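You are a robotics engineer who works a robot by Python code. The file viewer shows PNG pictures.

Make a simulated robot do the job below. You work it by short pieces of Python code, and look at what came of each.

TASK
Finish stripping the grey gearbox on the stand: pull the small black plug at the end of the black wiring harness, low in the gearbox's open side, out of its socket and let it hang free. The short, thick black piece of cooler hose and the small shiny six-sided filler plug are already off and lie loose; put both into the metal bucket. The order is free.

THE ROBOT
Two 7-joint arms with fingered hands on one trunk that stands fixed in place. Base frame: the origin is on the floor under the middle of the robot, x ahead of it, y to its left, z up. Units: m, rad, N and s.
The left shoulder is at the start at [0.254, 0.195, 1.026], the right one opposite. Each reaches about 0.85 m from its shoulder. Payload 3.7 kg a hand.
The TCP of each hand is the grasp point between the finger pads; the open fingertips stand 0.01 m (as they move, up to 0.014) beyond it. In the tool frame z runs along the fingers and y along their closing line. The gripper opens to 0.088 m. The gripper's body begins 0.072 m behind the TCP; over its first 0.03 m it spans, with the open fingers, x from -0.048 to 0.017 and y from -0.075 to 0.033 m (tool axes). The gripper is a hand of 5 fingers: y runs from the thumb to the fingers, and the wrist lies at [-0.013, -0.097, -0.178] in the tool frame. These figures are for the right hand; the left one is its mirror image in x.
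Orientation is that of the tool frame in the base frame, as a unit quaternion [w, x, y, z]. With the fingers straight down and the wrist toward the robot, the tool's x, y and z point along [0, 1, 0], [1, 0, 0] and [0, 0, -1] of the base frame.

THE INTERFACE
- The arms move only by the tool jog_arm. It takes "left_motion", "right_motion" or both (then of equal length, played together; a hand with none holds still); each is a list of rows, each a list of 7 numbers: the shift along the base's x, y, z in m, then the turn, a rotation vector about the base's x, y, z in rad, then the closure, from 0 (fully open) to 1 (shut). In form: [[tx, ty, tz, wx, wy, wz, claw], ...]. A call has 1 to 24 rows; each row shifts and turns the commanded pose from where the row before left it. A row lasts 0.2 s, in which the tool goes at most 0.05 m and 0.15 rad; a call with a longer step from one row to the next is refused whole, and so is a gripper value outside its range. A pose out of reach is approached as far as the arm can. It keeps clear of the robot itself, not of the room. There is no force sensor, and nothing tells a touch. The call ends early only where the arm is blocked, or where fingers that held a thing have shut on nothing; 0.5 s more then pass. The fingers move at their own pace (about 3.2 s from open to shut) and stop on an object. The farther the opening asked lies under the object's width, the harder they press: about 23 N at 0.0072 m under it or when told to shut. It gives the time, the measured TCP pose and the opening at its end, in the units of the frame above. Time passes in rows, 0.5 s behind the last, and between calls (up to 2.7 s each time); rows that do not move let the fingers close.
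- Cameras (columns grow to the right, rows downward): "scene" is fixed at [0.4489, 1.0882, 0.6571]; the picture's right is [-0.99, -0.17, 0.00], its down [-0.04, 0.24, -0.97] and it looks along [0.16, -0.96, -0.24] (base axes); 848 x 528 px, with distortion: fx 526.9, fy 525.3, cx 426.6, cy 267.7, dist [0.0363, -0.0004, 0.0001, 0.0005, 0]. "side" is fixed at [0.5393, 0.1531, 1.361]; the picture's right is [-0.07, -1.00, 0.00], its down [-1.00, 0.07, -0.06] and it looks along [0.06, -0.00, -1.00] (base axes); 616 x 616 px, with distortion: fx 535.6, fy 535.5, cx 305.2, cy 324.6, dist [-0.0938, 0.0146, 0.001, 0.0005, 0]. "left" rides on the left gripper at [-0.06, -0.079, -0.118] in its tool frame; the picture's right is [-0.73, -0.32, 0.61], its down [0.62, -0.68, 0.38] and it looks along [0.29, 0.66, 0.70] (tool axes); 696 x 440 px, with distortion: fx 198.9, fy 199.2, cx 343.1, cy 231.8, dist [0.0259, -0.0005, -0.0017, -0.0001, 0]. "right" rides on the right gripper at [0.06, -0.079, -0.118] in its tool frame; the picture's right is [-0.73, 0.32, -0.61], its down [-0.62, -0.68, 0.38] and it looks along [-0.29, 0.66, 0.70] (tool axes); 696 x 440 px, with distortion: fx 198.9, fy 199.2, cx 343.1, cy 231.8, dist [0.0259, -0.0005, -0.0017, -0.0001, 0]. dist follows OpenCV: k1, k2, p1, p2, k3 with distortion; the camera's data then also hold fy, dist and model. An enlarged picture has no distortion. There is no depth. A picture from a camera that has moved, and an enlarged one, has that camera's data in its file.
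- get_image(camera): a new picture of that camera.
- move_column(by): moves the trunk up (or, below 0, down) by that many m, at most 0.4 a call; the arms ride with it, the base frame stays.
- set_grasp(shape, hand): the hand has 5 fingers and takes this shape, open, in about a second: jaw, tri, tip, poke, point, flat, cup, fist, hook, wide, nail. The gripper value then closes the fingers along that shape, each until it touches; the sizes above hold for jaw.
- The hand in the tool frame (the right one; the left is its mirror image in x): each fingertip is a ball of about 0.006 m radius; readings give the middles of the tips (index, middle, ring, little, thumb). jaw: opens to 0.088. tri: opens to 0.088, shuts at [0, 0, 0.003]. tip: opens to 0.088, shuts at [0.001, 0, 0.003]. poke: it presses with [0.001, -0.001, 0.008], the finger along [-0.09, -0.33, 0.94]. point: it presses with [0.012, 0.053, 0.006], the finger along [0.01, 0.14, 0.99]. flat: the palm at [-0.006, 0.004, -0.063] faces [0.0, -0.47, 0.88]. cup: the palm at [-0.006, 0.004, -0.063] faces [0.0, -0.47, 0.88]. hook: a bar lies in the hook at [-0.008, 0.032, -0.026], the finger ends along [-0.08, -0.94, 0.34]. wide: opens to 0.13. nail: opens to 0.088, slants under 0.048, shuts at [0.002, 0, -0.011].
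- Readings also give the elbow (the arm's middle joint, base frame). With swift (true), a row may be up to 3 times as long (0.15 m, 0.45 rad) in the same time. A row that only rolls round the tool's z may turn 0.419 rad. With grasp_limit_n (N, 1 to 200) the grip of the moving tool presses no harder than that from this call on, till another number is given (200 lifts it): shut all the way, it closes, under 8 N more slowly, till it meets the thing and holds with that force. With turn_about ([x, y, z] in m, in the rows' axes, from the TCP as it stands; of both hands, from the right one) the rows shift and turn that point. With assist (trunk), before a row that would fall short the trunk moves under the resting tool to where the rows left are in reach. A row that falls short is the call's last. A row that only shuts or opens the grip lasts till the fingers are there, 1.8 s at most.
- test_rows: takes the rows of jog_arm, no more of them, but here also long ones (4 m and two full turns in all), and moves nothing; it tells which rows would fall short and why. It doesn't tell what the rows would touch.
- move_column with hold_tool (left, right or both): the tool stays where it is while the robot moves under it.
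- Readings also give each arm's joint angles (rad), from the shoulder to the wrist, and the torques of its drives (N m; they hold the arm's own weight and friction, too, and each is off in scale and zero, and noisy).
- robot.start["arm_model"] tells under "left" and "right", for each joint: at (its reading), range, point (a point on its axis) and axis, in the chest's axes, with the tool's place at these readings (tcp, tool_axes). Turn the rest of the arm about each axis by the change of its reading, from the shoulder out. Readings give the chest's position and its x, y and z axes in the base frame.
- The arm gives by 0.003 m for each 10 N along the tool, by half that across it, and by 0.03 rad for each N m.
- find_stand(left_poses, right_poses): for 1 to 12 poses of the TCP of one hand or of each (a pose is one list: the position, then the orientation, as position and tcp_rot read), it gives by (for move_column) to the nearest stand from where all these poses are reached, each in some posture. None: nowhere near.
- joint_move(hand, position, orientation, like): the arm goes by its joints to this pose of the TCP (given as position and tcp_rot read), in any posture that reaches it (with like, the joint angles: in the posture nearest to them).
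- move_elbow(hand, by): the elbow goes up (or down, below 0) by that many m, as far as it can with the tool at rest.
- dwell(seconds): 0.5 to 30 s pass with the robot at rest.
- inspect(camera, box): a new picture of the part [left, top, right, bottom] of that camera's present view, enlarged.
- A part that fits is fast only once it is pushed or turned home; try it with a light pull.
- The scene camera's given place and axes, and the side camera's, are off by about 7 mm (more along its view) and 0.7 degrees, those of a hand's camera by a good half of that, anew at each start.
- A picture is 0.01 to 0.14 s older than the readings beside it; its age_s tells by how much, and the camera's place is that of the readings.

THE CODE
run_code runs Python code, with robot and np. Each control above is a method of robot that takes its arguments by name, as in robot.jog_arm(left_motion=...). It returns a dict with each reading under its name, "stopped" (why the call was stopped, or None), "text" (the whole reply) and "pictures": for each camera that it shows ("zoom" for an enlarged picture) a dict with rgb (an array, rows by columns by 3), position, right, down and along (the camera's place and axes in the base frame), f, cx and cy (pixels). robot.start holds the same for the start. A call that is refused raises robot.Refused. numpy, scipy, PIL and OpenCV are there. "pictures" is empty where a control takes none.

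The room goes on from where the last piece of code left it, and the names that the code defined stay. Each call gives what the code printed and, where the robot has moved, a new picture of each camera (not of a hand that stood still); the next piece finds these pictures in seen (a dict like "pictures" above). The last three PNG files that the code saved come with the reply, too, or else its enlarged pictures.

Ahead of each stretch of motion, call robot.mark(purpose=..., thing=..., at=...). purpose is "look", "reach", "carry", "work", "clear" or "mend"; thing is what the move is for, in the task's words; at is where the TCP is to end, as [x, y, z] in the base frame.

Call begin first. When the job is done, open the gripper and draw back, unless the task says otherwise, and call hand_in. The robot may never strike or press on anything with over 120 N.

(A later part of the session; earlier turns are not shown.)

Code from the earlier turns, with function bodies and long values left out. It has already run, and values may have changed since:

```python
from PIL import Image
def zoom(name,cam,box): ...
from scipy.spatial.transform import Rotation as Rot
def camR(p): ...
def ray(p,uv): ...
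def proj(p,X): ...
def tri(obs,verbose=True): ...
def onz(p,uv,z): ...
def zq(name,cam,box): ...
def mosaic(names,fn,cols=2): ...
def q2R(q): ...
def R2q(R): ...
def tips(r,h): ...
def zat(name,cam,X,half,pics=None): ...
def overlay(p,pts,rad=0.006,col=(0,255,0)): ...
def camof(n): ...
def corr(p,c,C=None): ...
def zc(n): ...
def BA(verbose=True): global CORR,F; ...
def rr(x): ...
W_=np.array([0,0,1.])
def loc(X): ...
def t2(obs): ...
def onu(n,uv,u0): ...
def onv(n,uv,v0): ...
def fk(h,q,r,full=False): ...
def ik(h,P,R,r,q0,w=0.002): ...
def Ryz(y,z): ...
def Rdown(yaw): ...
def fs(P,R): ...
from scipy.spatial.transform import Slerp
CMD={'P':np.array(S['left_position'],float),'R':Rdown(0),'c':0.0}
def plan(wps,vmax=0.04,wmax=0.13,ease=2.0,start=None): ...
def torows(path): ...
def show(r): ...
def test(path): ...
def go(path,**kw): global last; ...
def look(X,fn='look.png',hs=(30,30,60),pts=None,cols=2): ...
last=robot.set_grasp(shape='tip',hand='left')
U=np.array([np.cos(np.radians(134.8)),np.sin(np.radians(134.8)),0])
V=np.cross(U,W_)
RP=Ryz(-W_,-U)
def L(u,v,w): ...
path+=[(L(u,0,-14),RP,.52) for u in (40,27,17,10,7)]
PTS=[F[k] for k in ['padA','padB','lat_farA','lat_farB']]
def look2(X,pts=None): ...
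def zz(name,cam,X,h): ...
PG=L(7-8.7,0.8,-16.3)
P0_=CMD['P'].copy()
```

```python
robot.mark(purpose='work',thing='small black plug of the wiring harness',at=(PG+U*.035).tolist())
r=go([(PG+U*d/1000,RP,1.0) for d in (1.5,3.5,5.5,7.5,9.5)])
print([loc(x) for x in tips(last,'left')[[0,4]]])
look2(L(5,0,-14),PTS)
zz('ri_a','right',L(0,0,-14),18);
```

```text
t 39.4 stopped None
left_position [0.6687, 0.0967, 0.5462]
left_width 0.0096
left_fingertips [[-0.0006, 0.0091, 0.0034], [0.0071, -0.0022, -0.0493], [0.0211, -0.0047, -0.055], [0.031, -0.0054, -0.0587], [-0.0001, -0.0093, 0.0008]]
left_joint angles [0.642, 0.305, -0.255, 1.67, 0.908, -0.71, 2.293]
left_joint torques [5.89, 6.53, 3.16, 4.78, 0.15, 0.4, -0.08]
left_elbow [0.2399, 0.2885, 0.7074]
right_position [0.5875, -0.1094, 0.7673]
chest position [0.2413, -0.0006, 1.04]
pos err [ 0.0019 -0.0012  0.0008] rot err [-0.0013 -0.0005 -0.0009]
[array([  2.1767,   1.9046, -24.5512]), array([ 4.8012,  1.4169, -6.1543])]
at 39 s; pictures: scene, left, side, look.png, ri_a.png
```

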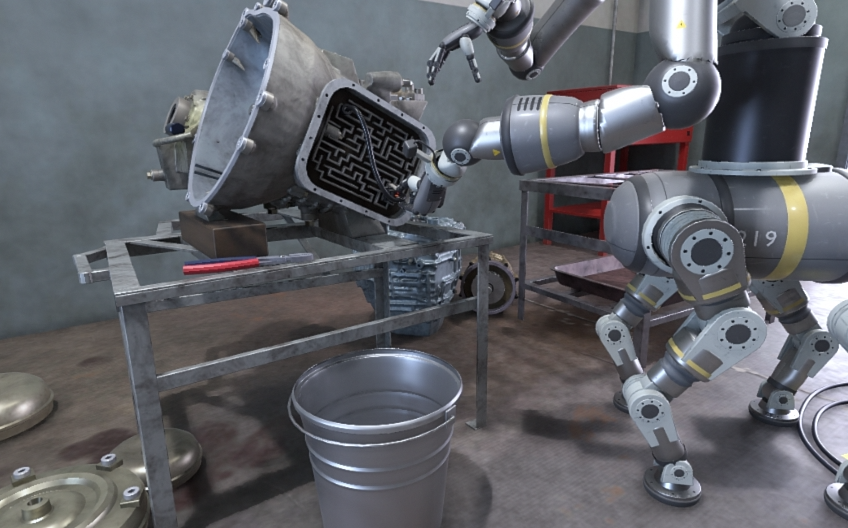

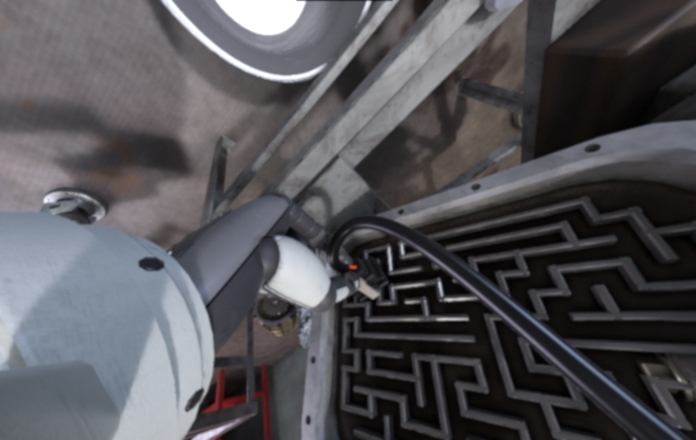

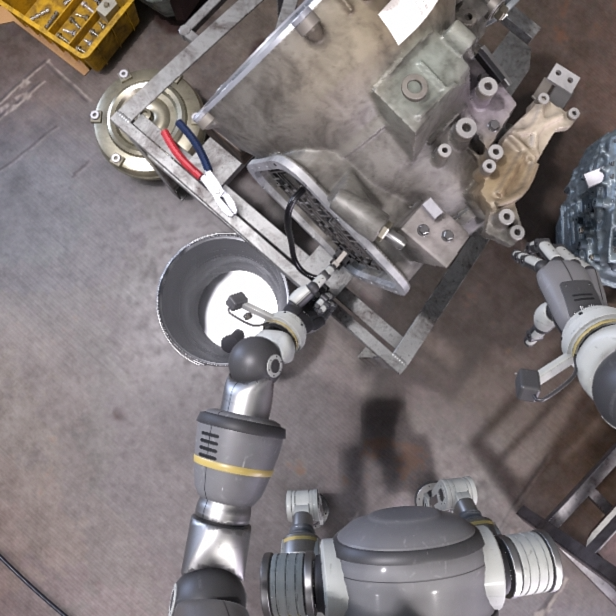

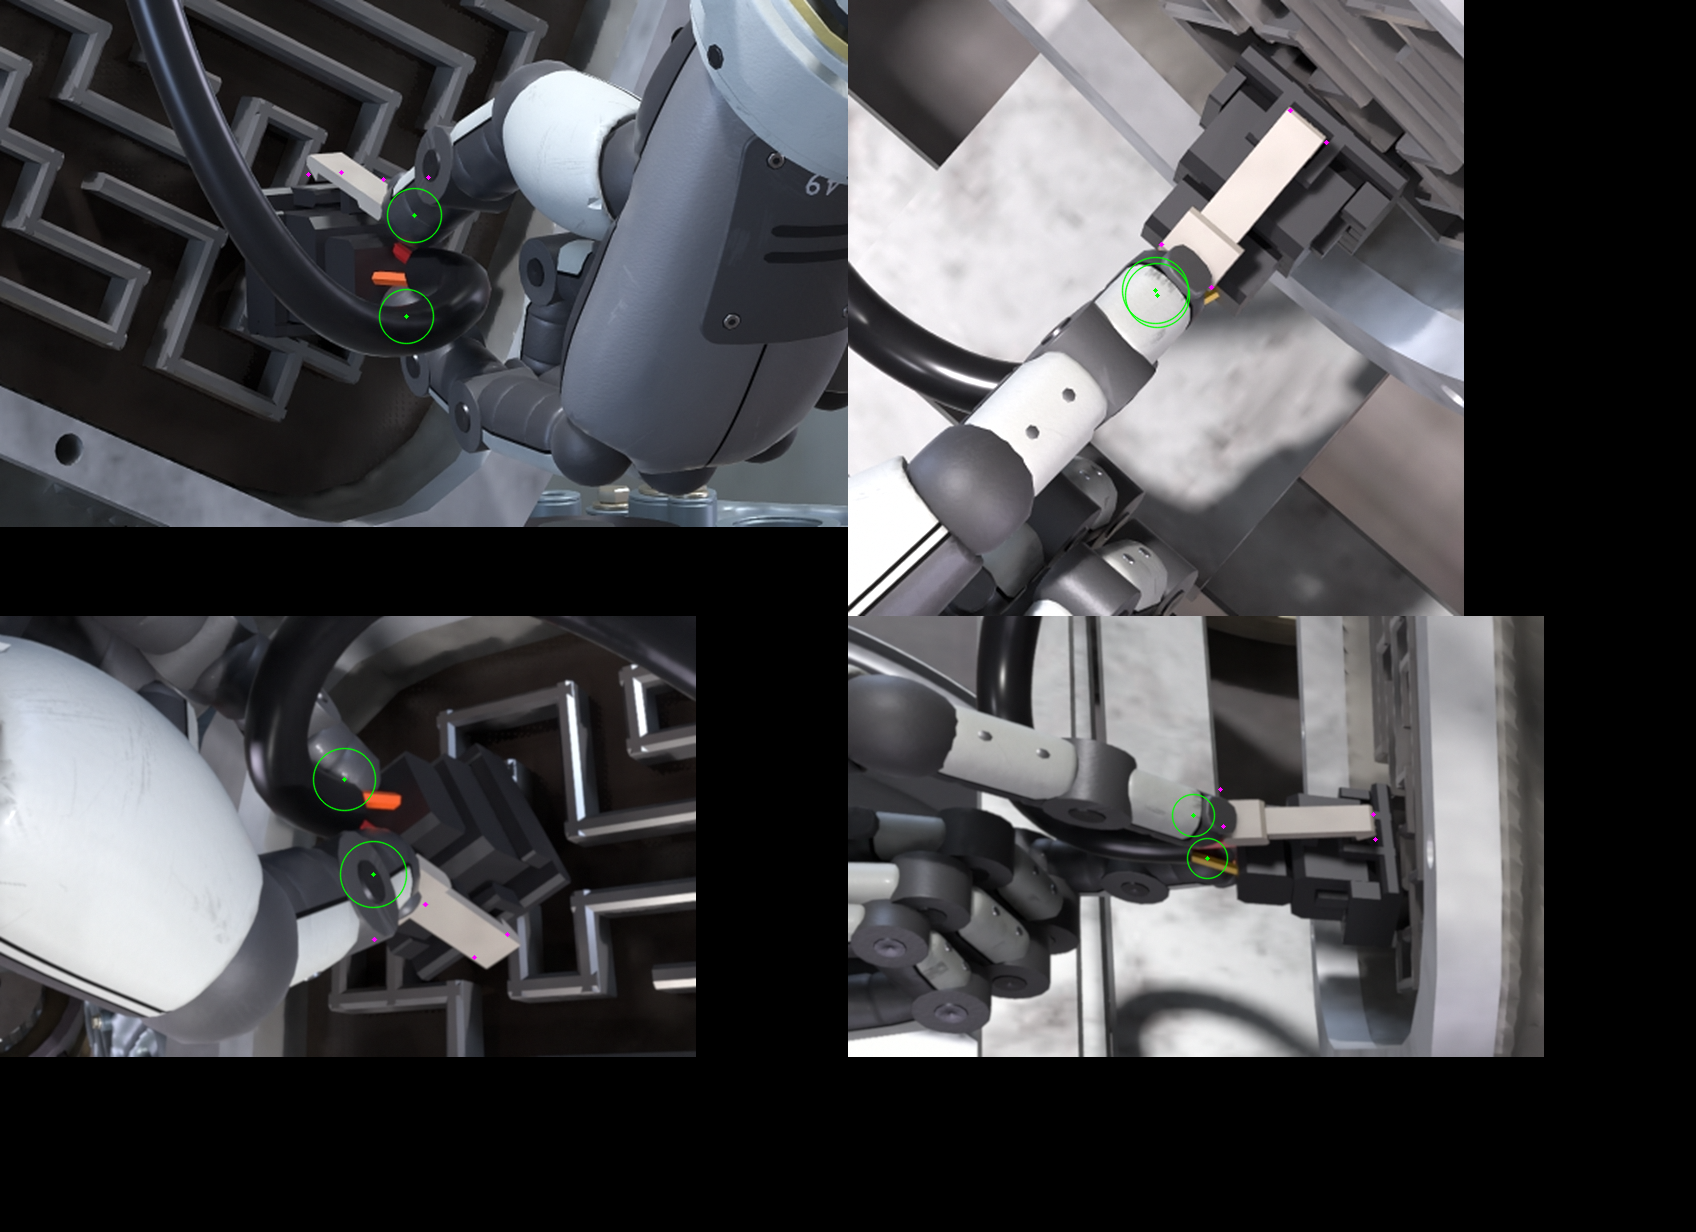

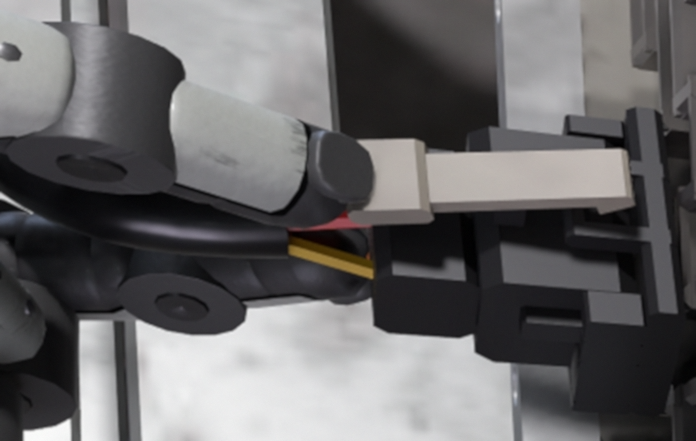

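```python
a=np.radians(6.7)
RP2=Ryz(-W_,-U*np.cos(a)-W_*np.sin(a))
PG2=L(-4.2,0.6,-15.5)
robot.mark(purpose='mend',thing='small black plug of the wiring harness',at=PG2.tolist())
P1=CMD['P']-U*.002
sl=Slerp([0,1],Rot.from_matrix([RP,RP2]))
path=[(P1,RP,.58),(P1,RP,.57)]+[(P1+f*(PG2-P1),sl(f).as_matrix(),.57) for f in (.2,.5,.8,1)]
r=go(path[:2])
if r['left_width']>.032:
    r=go(path[2:])
print([loc(x) for x in tips(last,'left')[[0,4]]])
look2(L(0,0,-14),PTS)
zz('ri_a','right',L(0,0,-14),18);zz('sc_a','scene',L(0,0,-14),20);
```

```text
t 40.7 stopped None
left_position [0.6684, 0.0969, 0.546]
left_width 0.0395
left_fingertips [[0.0006, 0.0257, 0.003], [0.0071, -0.0019, -0.0406], [0.0215, -0.0054, -0.0471], [0.0302, -0.0061, -0.0529], [0.0002, -0.0273, 0.0025]]
left_joint angles [0.642, 0.305, -0.255, 1.67, 0.904, -0.712, 2.297]
left_joint torques [6.84, 3.79, 2.01, 4.97, 0.22, 0.39, -0.04]
left_elbow [0.2399, 0.2879, 0.7019]
right_position [0.5874, -0.1094, 0.7676]
chest position [0.241, -0.0005, 1.0401]
pos err [0.0002 0.0004 0.0006] rot err [-0.0024  0.0021  0.0017]
t 41.9 stopped None
left_position [0.674, 0.0893, 0.5453]
left_width 0.0392
left_fingertips [[0.0006, 0.0257, 0.003], [0.0071, -0.0019, -0.0406], [0.0213, -0.0057, -0.0466], [0.0309, -0.0062, -0.0522], [0.0004, -0.0261, 0.0028]]
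left_joint angles [0.682, 0.269, -0.255, 1.705, 0.716, -0.864, 2.449]
left_joint torques [8.84, 1.53, 1.47, 5.01, 0.38, 0.71, -0.08]
left_elbow [0.2537, 0.2767, 0.6992]
right_position [0.5873, -0.1093, 0.7676]
chest position [0.241, -0.0004, 1.0401]
pos err [-0.0011  0.     -0.0009] rot err [-0.0014  0.0018 -0.0016]
[array([ -3.3696,  -0.8   , -42.2284]), array([-9.2283, -0.4916,  9.2391])]
at 42 s; pictures: scene, left, side, look.png, ri_a.png, sc_a.png
```

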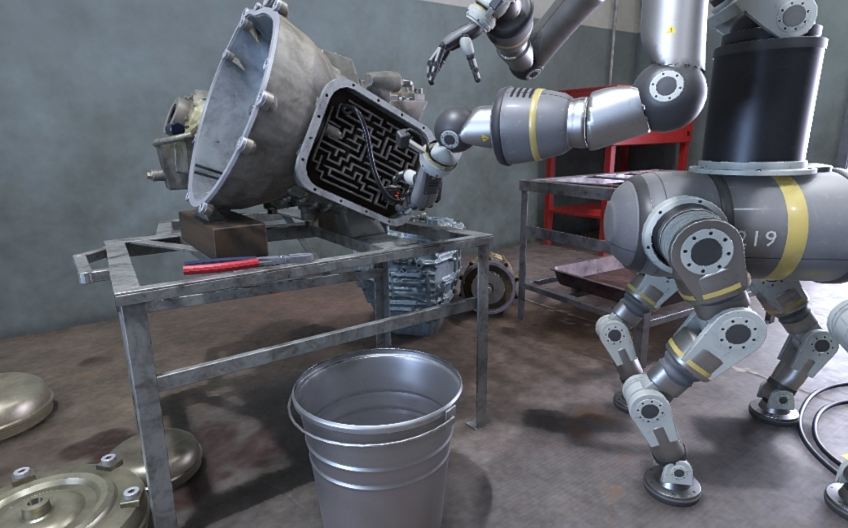

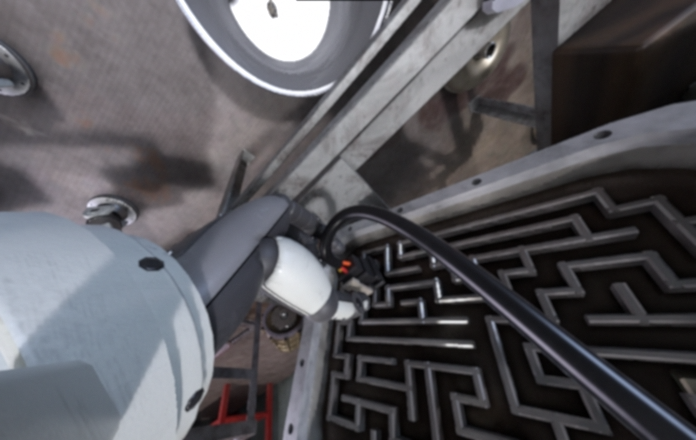

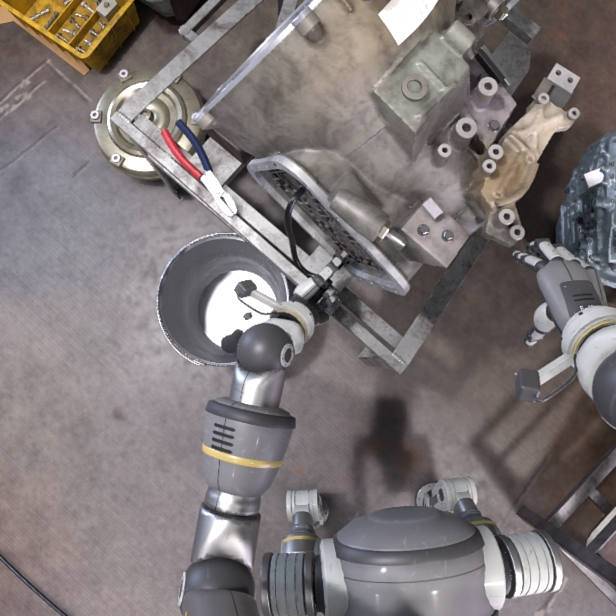

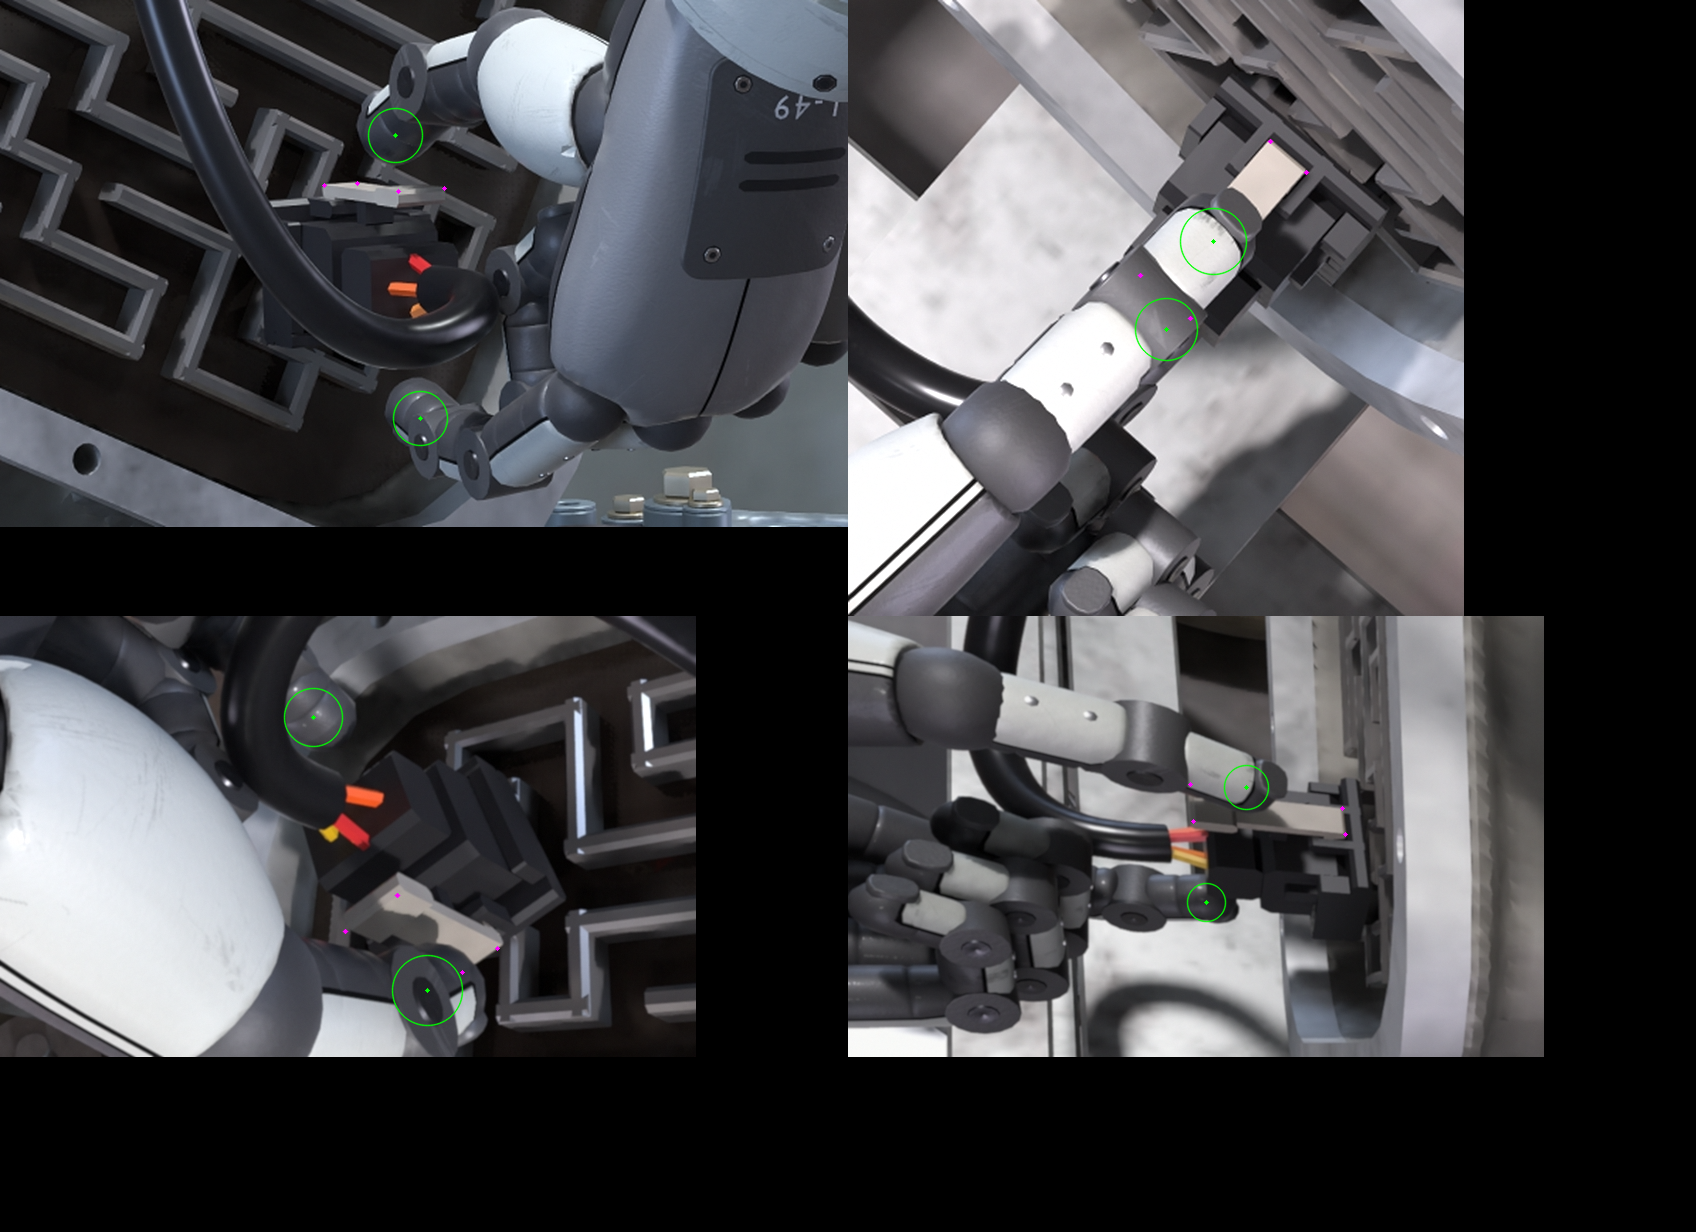

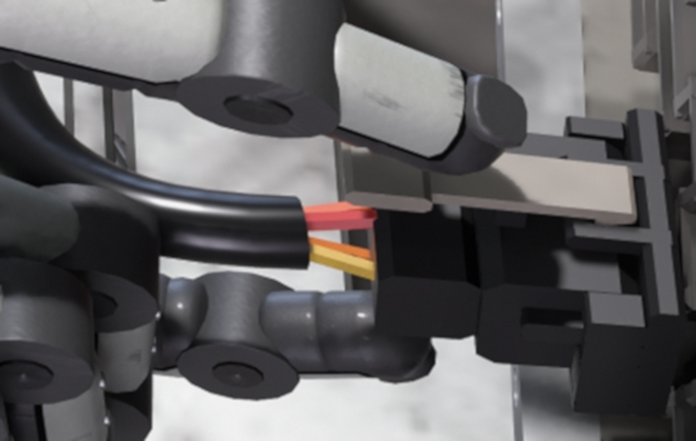

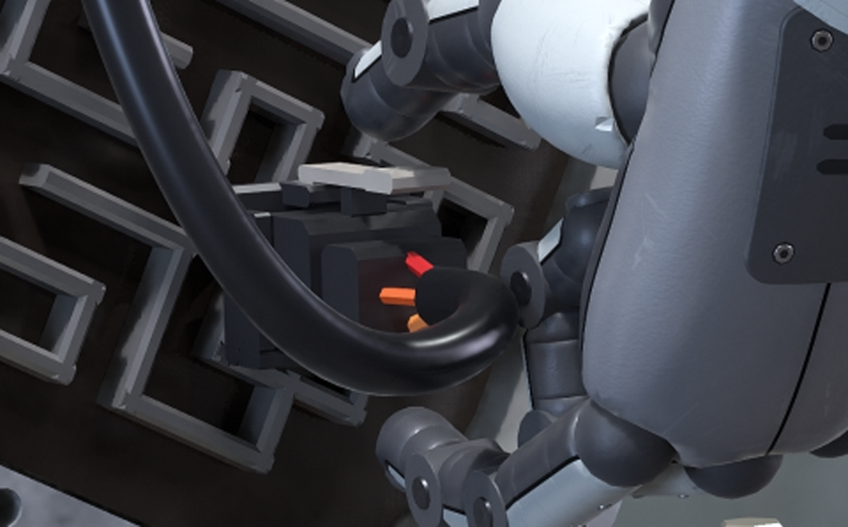

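```python
PG2=L(-5.6,1.0,-14.6)
robot.mark(purpose='mend',thing='small black plug of the wiring harness',at=PG2.tolist())
r=go([(PG2,RP2,.6),(PG2,RP2,1.0)],grasp_limit_n=200)
print([loc(x) for x in tips(last,'left')[[0,4]]])
look2(L(0,0,-14),PTS)
zz('ri_a','right',L(0,0,-14),18);zz('sc_a','scene',L(0,0,-14),20);
```

```text
t 44.0 stopped None
left_position [0.6773, 0.089, 0.5467]
left_width 0.0168
left_fingertips [[-0.0008, 0.0122, 0.0033], [0.0066, -0.0027, -0.0448], [0.0212, -0.0063, -0.0508], [0.0298, -0.0062, -0.056], [-0.0003, -0.0173, 0.0021]]
left_joint angles [0.688, 0.265, -0.257, 1.702, 0.712, -0.866, 2.45]
left_joint torques [9.73, 3.35, 2.75, 6.49, 0.51, 1.26, -0.07]
left_elbow [0.2543, 0.2756, 0.6997]
right_position [0.5875, -0.1093, 0.7676]
chest position [0.2412, -0.0005, 1.0401]
pos err [ 0.0009  0.0005 -0.0004] rot err [-0.0014  0.0018 -0.0016]
[array([ -7.7864,   2.7578, -27.4593]), array([-10.0433,   2.3215,   1.9797])]
at 44 s; pictures: scene, left, side, look.png, ri_a.png, sc_a.png
```

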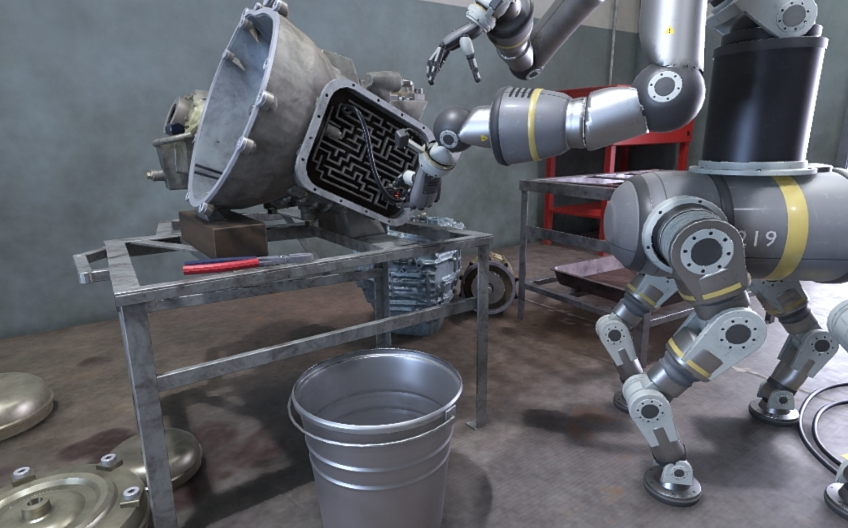

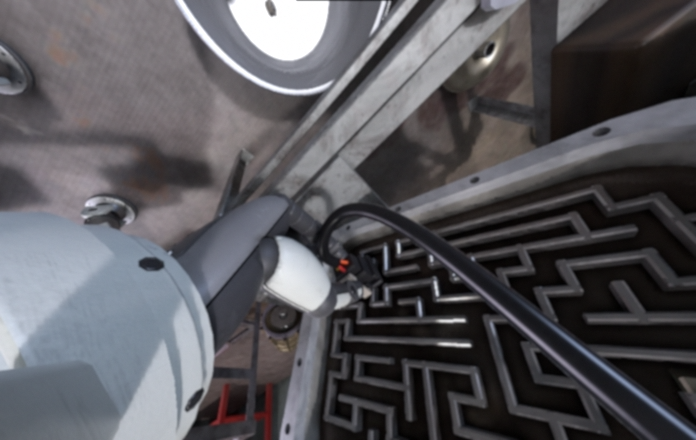

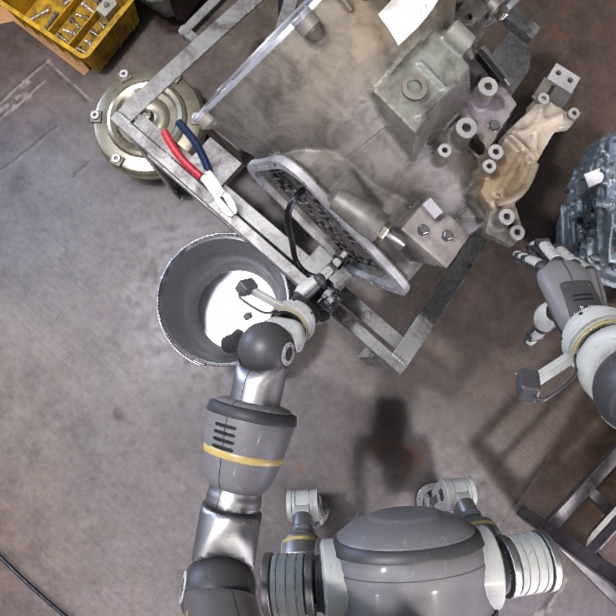

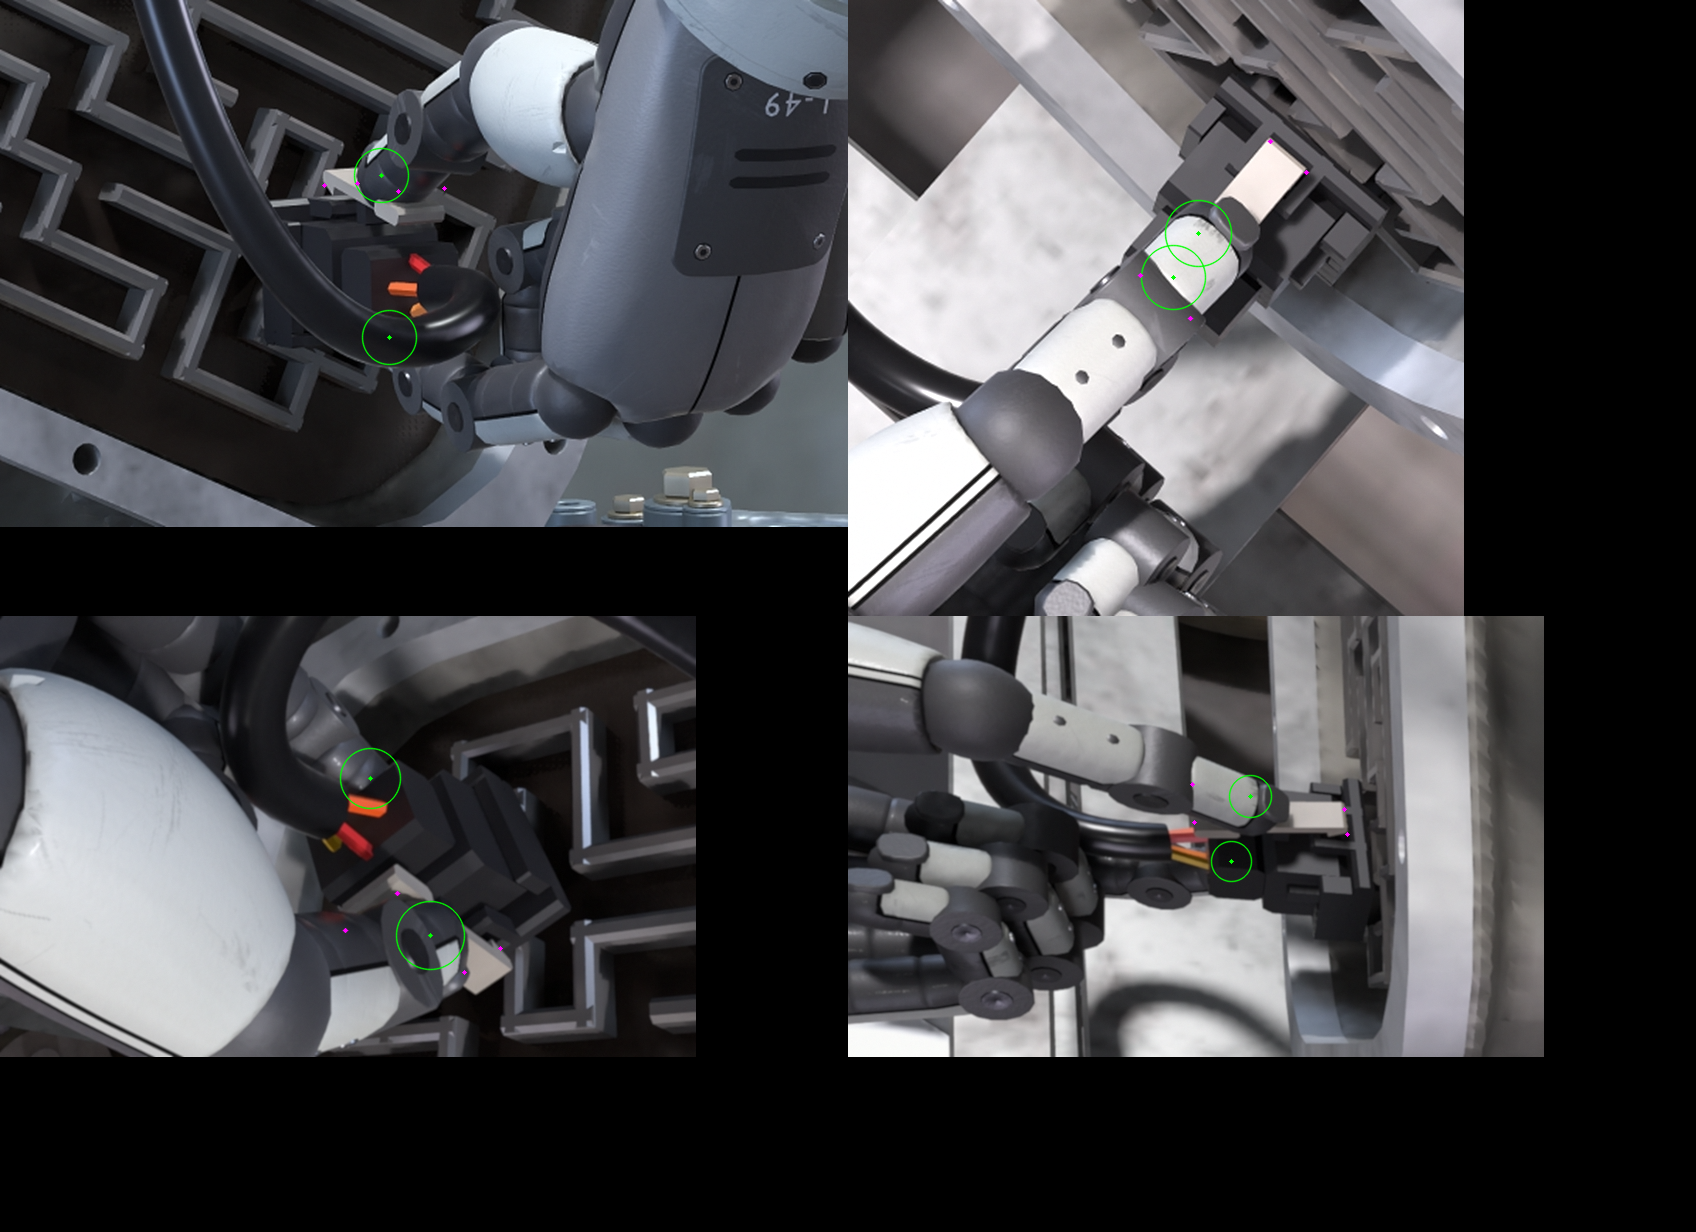

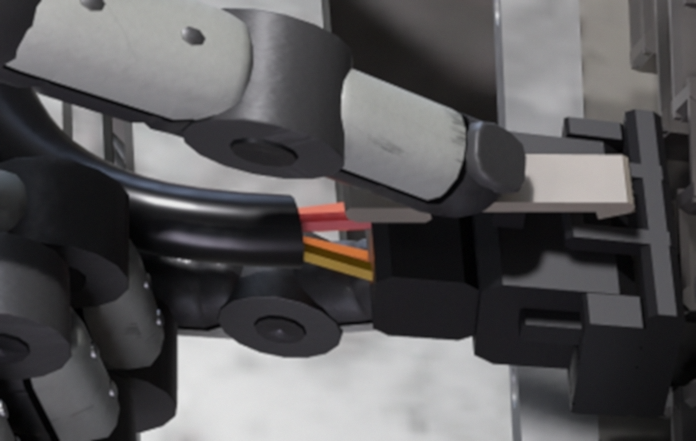

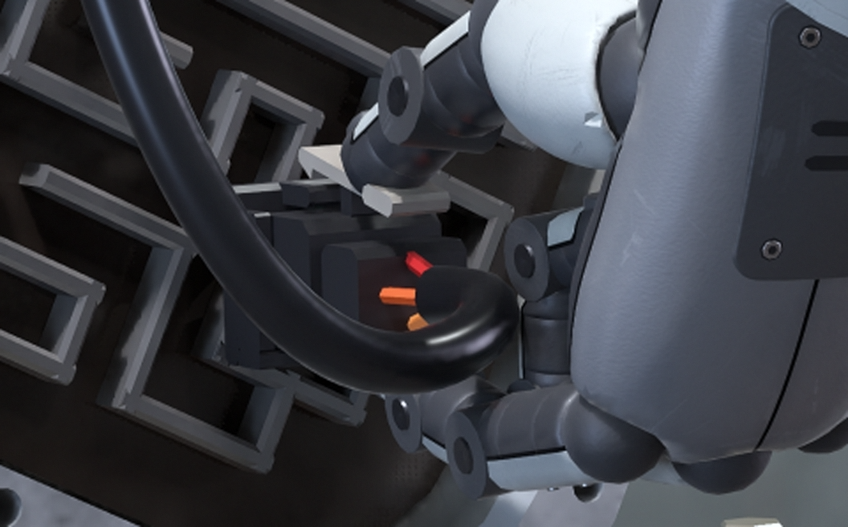

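```python
robot.mark(purpose='work',thing='small black plug of the wiring harness',at=(PG2+U*.035).tolist())
PB=PG2-W_*.0012
def force(r,r0):
    q=np.array(r['left_joint angles']);p0=fk('left',q,r)[0]
    J=np.array([(fk('left',q+1e-5*np.eye(7)[i],r)[0]-p0)/1e-5 for i in range(7)])
    w=np.array([1,1,1.5,2,3,3,3])
    f=np.linalg.lstsq(J*w[:,None],w*(np.array(r['left_joint torques'])-r0),rcond=None)[0];return np.array([f@U,f@V,f@W_])
tau0=np.array([7.2,3.2,1.9,5.0,.2,.42,-.03])
print('force before',force(last,tau0))
r=go([(PB+U*d/1000,RP2,1.0) for d in (0.5,1.8,3.1,4.4)])
print([loc(x) for x in tips(last,'left')[[0,4]]],'force',force(last,tau0))
zz('ri_a','right',L(0,0,-14),18);zz('sc_a','scene',L(0,0,-14),20);zz('si_a','side',L(0,0,-14),25);
```

```text
force before [-1.5727  1.7961  3.0796]
t 45.3 stopped None
left_position [0.6761, 0.0903, 0.5451]
left_width 0.0138
left_fingertips [[-0.0008, 0.0122, 0.0033], [0.0067, -0.0016, -0.0487], [0.0211, -0.0038, -0.0532], [0.0315, -0.0039, -0.059], [-0.0008, -0.0165, 0.0023]]
left_joint angles [0.688, 0.281, -0.271, 1.698, 0.721, -0.85, 2.459]
left_joint torques [5.42, 6.06, 3.24, 5.02, 0.09, 0.14, -0.02]
left_elbow [0.2575, 0.2797, 0.7013]
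right_position [0.5876, -0.1095, 0.7671]
chest position [0.2401, -0.0009, 1.0406]
pos err [ 0.0028 -0.0014 -0.0008] rot err [-0.0014  0.0018 -0.0016]
[array([ -6.0184,   2.8223, -29.0593]), array([-8.3812,  2.884 , -0.4393])] force [ 9.4088 -0.6495  3.8007]
at 45 s; pictures: scene, side, ri_a.png, sc_a.png, si_a.png
```

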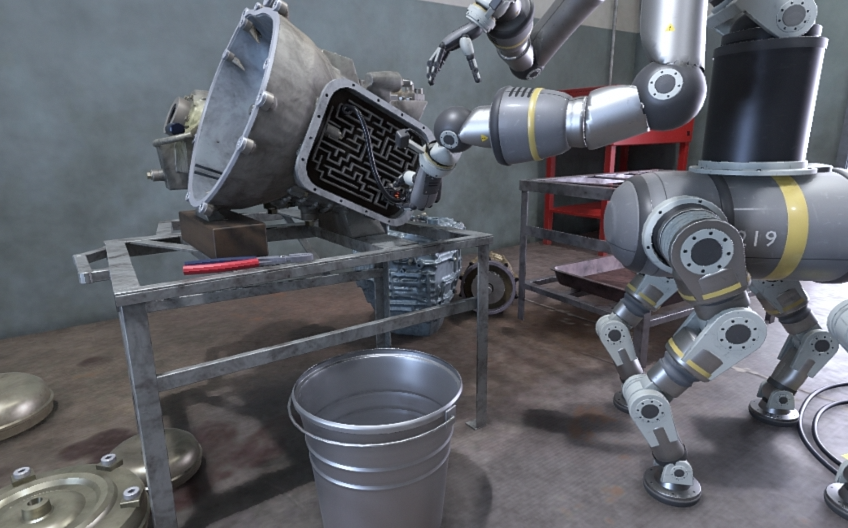

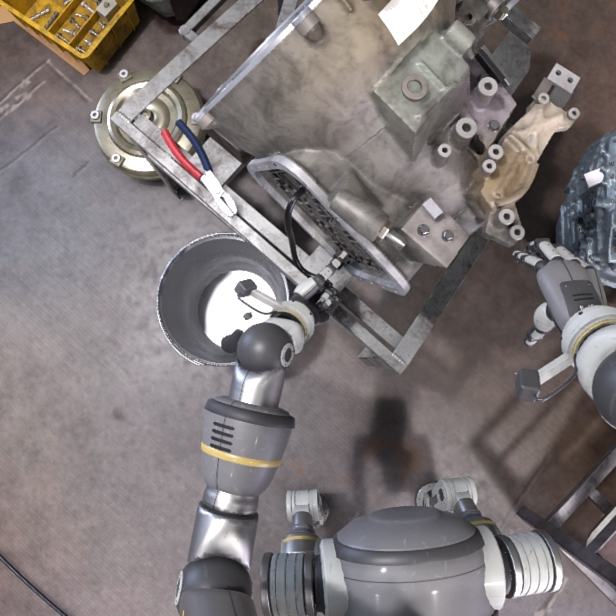

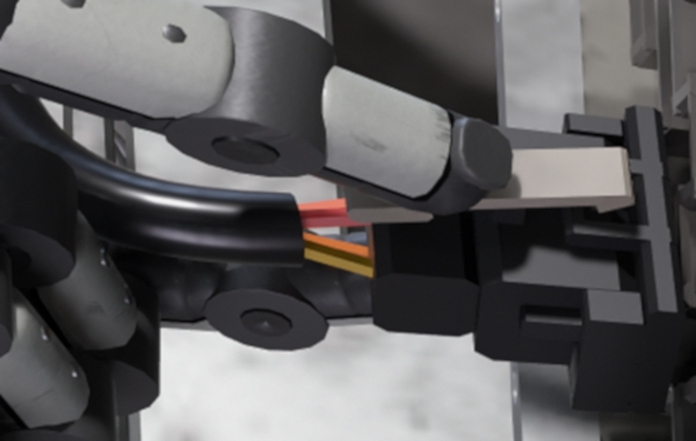

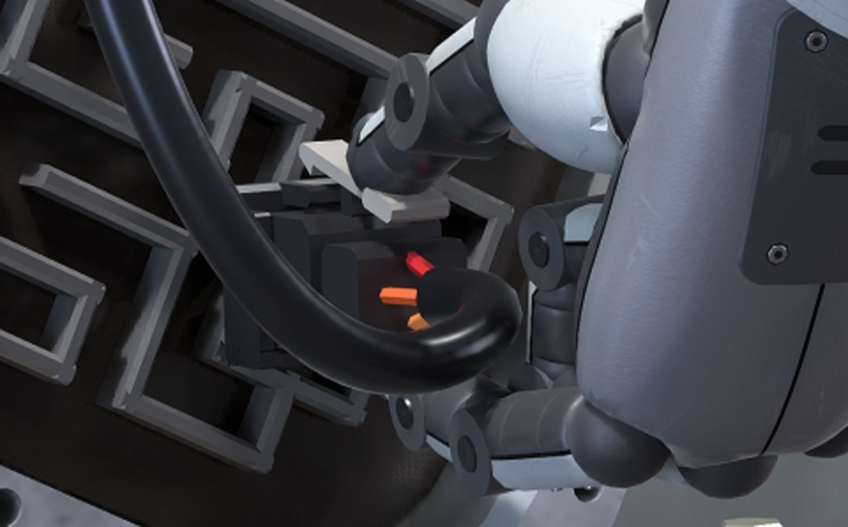

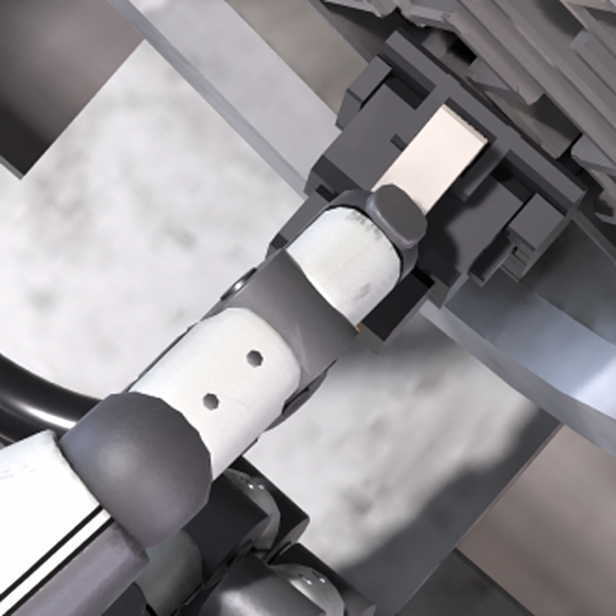

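```python
r=go([(PB+U*d/1000,RP2,1.0) for d in (5.9,7.4)])
print([loc(x) for x in tips(last,'left')[[0,4]]],'force',force(last,tau0))
zz('ri_a','right',L(0,0,-14),18);zz('sc_a','scene',L(0,0,-14),20);zz('le_a','left',L(0,0,-14),30);
```

```text
t 46.2 stopped None
left_position [0.6737, 0.0905, 0.5468]
left_width 0.011
left_fingertips [[0.0, 0.0129, 0.0046], [0.0067, -0.0016, -0.0487], [0.0215, -0.0041, -0.0552], [0.0315, -0.0039, -0.059], [0.0001, -0.0146, 0.0019]]
left_joint angles [0.681, 0.286, -0.267, 1.705, 0.73, -0.846, 2.454]
left_joint torques [4.36, 7.11, 3.24, 4.89, -0.03, -0.08, -0.03]
left_elbow [0.2516, 0.2818, 0.7009]
right_position [0.5876, -0.1095, 0.7672]
chest position [0.2402, -0.0009, 1.0406]
pos err [ 0.0026 -0.0033  0.0009] rot err [-0.0041 -0.0025  0.0015]
[array([ -5.4598,   0.4817, -28.1893]), array([-5.8565,  0.413 , -0.5598])] force [12.8836 -1.527   4.7158]
at 46 s; pictures: scene, side, ri_a.png, sc_a.png, le_a.png
```

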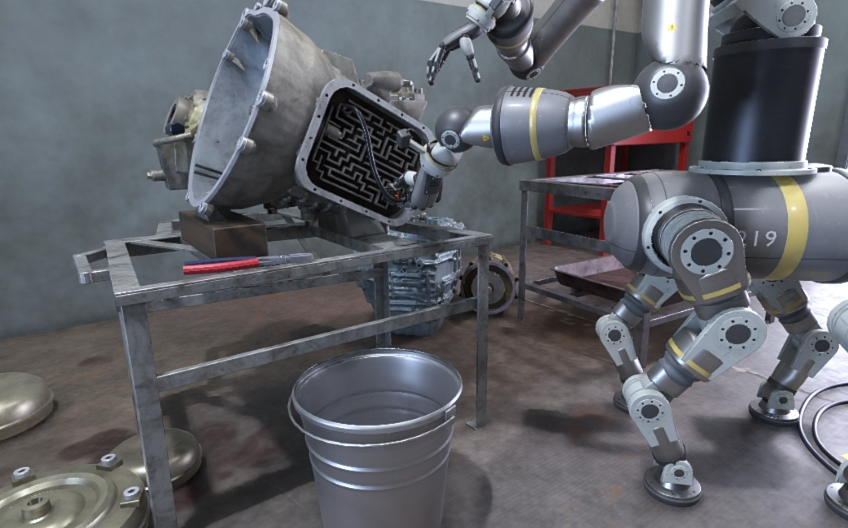

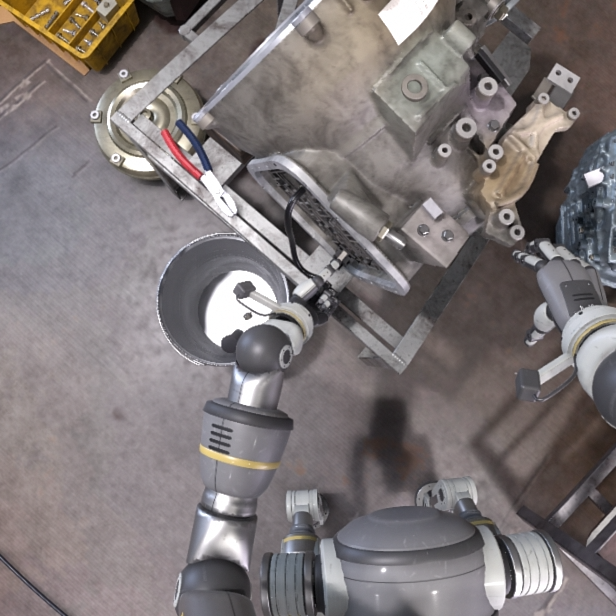

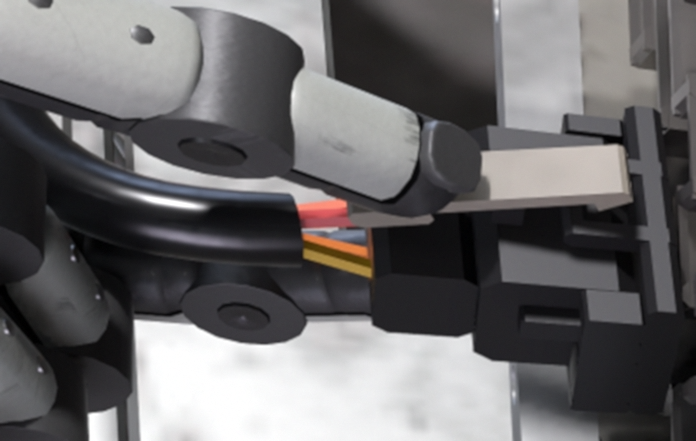

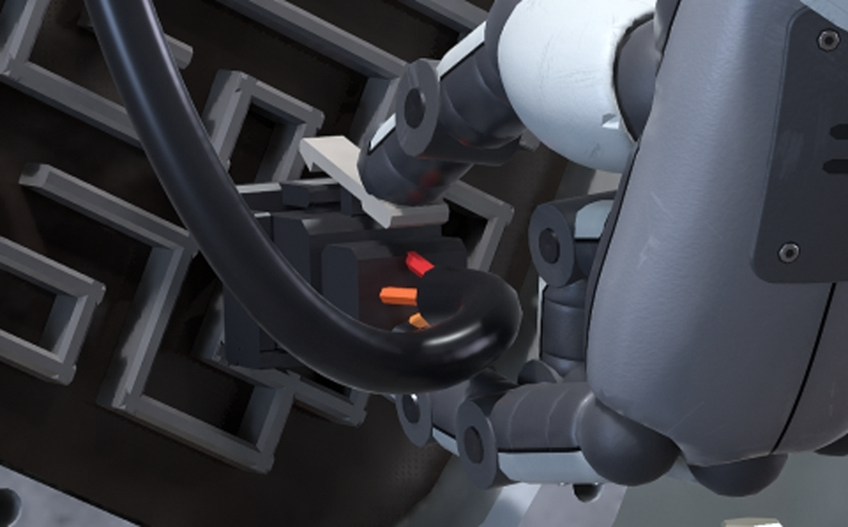

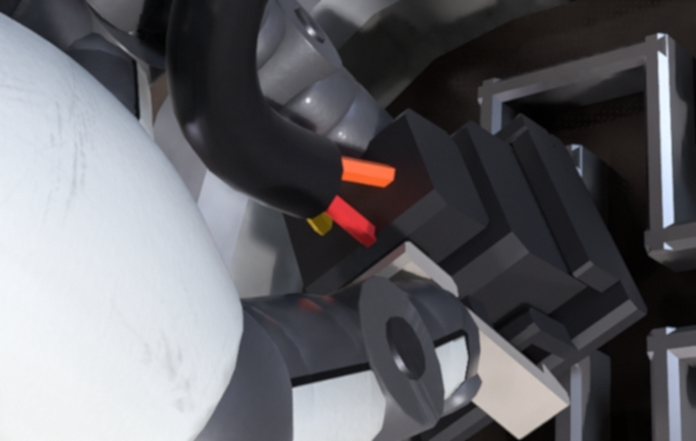

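```python
def Rp(deg):
    a=np.radians(deg);return Ryz(-W_,-U*np.cos(a)-W_*np.sin(a))
r=go([(PB+U*.0087-W_*.0003,Rp(7.7),1.0),(PB+U*.010-W_*.0006,Rp(8.7),1.0)])
print([loc(x) for x in tips(last,'left')[[0,4]]],'force',force(last,tau0))
zz('ri_a','right',L(0,0,-14),18);zz('sc_a','scene',L(0,0,-14),20);zz('le_a','left',L(0,0,-14),30);
```

```text
t 46.7 stopped None
left_position [0.6727, 0.0911, 0.5467]
left_width 0.0103
left_fingertips [[0.0, 0.0129, 0.0046], [0.0067, -0.0016, -0.0487], [0.0215, -0.0041, -0.0552], [0.0315, -0.0039, -0.059], [0.0001, -0.0146, 0.0019]]
left_joint angles [0.684, 0.286, -0.267, 1.714, 0.707, -0.876, 2.473]
left_joint torques [2.96, 8.06, 3.89, 3.89, -0.69, -0.77, 0.07]
left_elbow [0.2553, 0.2807, 0.7027]
right_position [0.5878, -0.1096, 0.7672]
chest position [0.2402, -0.0011, 1.0406]
pos err [ 0.0034 -0.0045  0.0014] rot err [-0.0114 -0.0103 -0.0037]
[array([ -4.0052,   0.1855, -28.3612]), array([-5.0711,  0.1   , -0.7495])] force [16.551  -1.0984  3.5835]
at 47 s; pictures: scene, side, ri_a.png, sc_a.png, le_a.png
```

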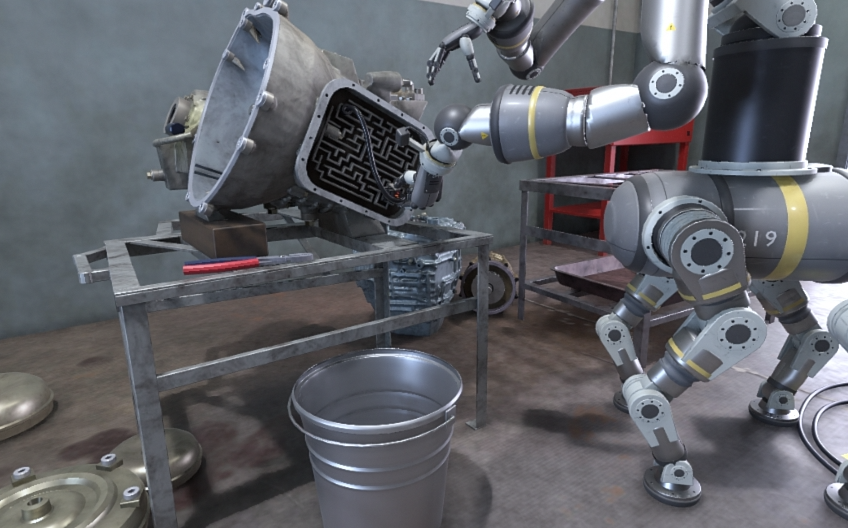

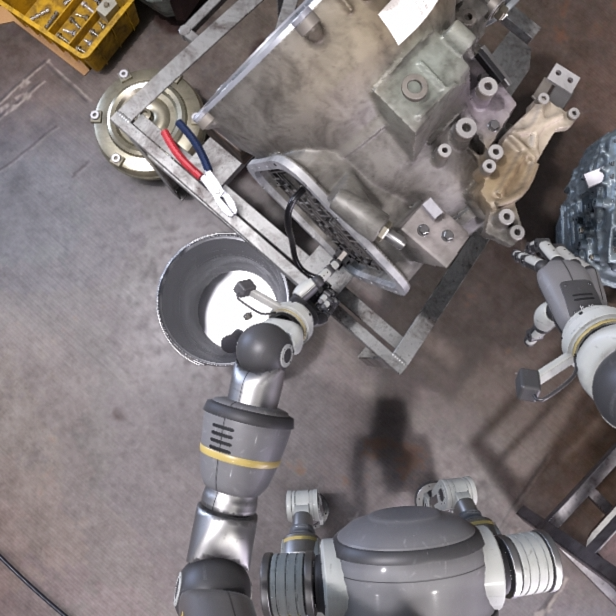

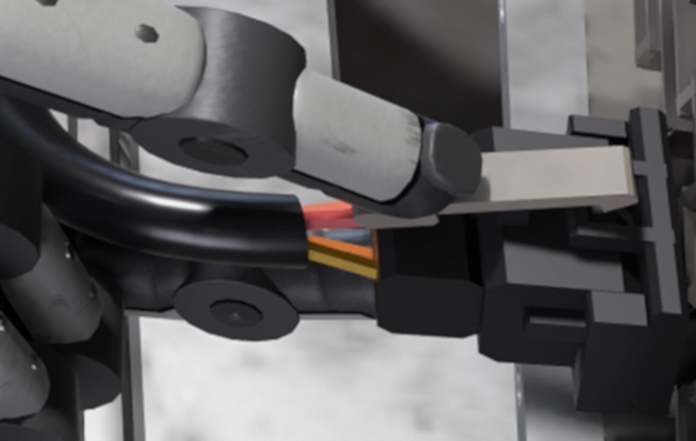

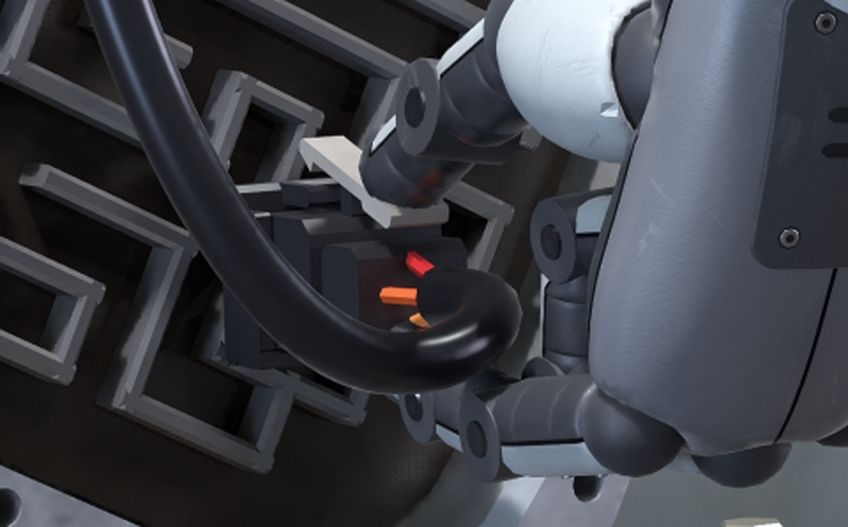

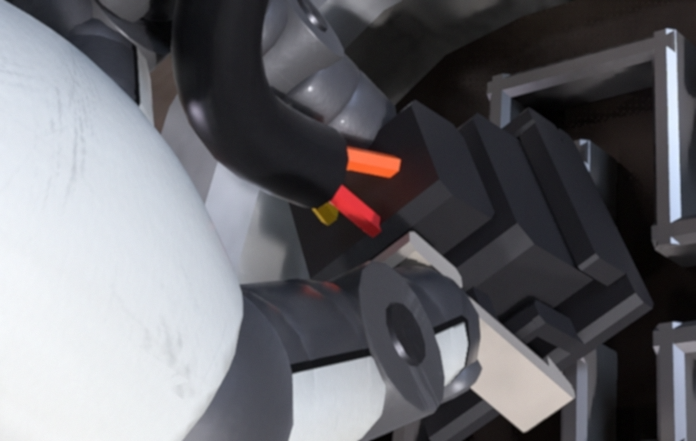

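```python
r=go([(PB+U*.0113-W_*.0008,Rp(9.7),1.0),(PB+U*.0126-W_*.001,Rp(10.7),1.0)])
print([loc(x) for x in tips(last,'left')[[0,4]]],'force',force(last,tau0))
zz('ri_a','right',L(0,0,-14),18);zz('sc_a','scene',L(0,0,-14),20);zz('le_a','left',L(0,0,-14),30);
```

```text
t 47.5 stopped None
left_position [0.6669, 0.0968, 0.5453]
left_width 0.0102
left_fingertips [[-0.0008, 0.0116, 0.0039], [0.0067, -0.0016, -0.0487], [0.0215, -0.0041, -0.0552], [0.0315, -0.0039, -0.059], [0.0014, -0.014, 0.0018]]
left_joint angles [0.679, 0.291, -0.264, 1.74, 0.661, -0.93, 2.512]
left_joint torques [8.51, 2.57, 1.86, 4.93, 0.12, 0.47, 0.02]
left_elbow [0.253, 0.2826, 0.703]
right_position [0.5873, -0.1093, 0.7676]
chest position [0.2397, -0.0007, 1.0406]
pos err [-0.0006 -0.0007  0.0004] rot err [ 0.0002 -0.0002 -0.0009]
[array([  5.2492,   0.9079, -28.4775]), array([ 2.5618, -1.3019, -2.9333])] force [-3.0714  1.1218 -1.3865]
at 47 s; pictures: scene, left, side, ri_a.png, sc_a.png, le_a.png
```

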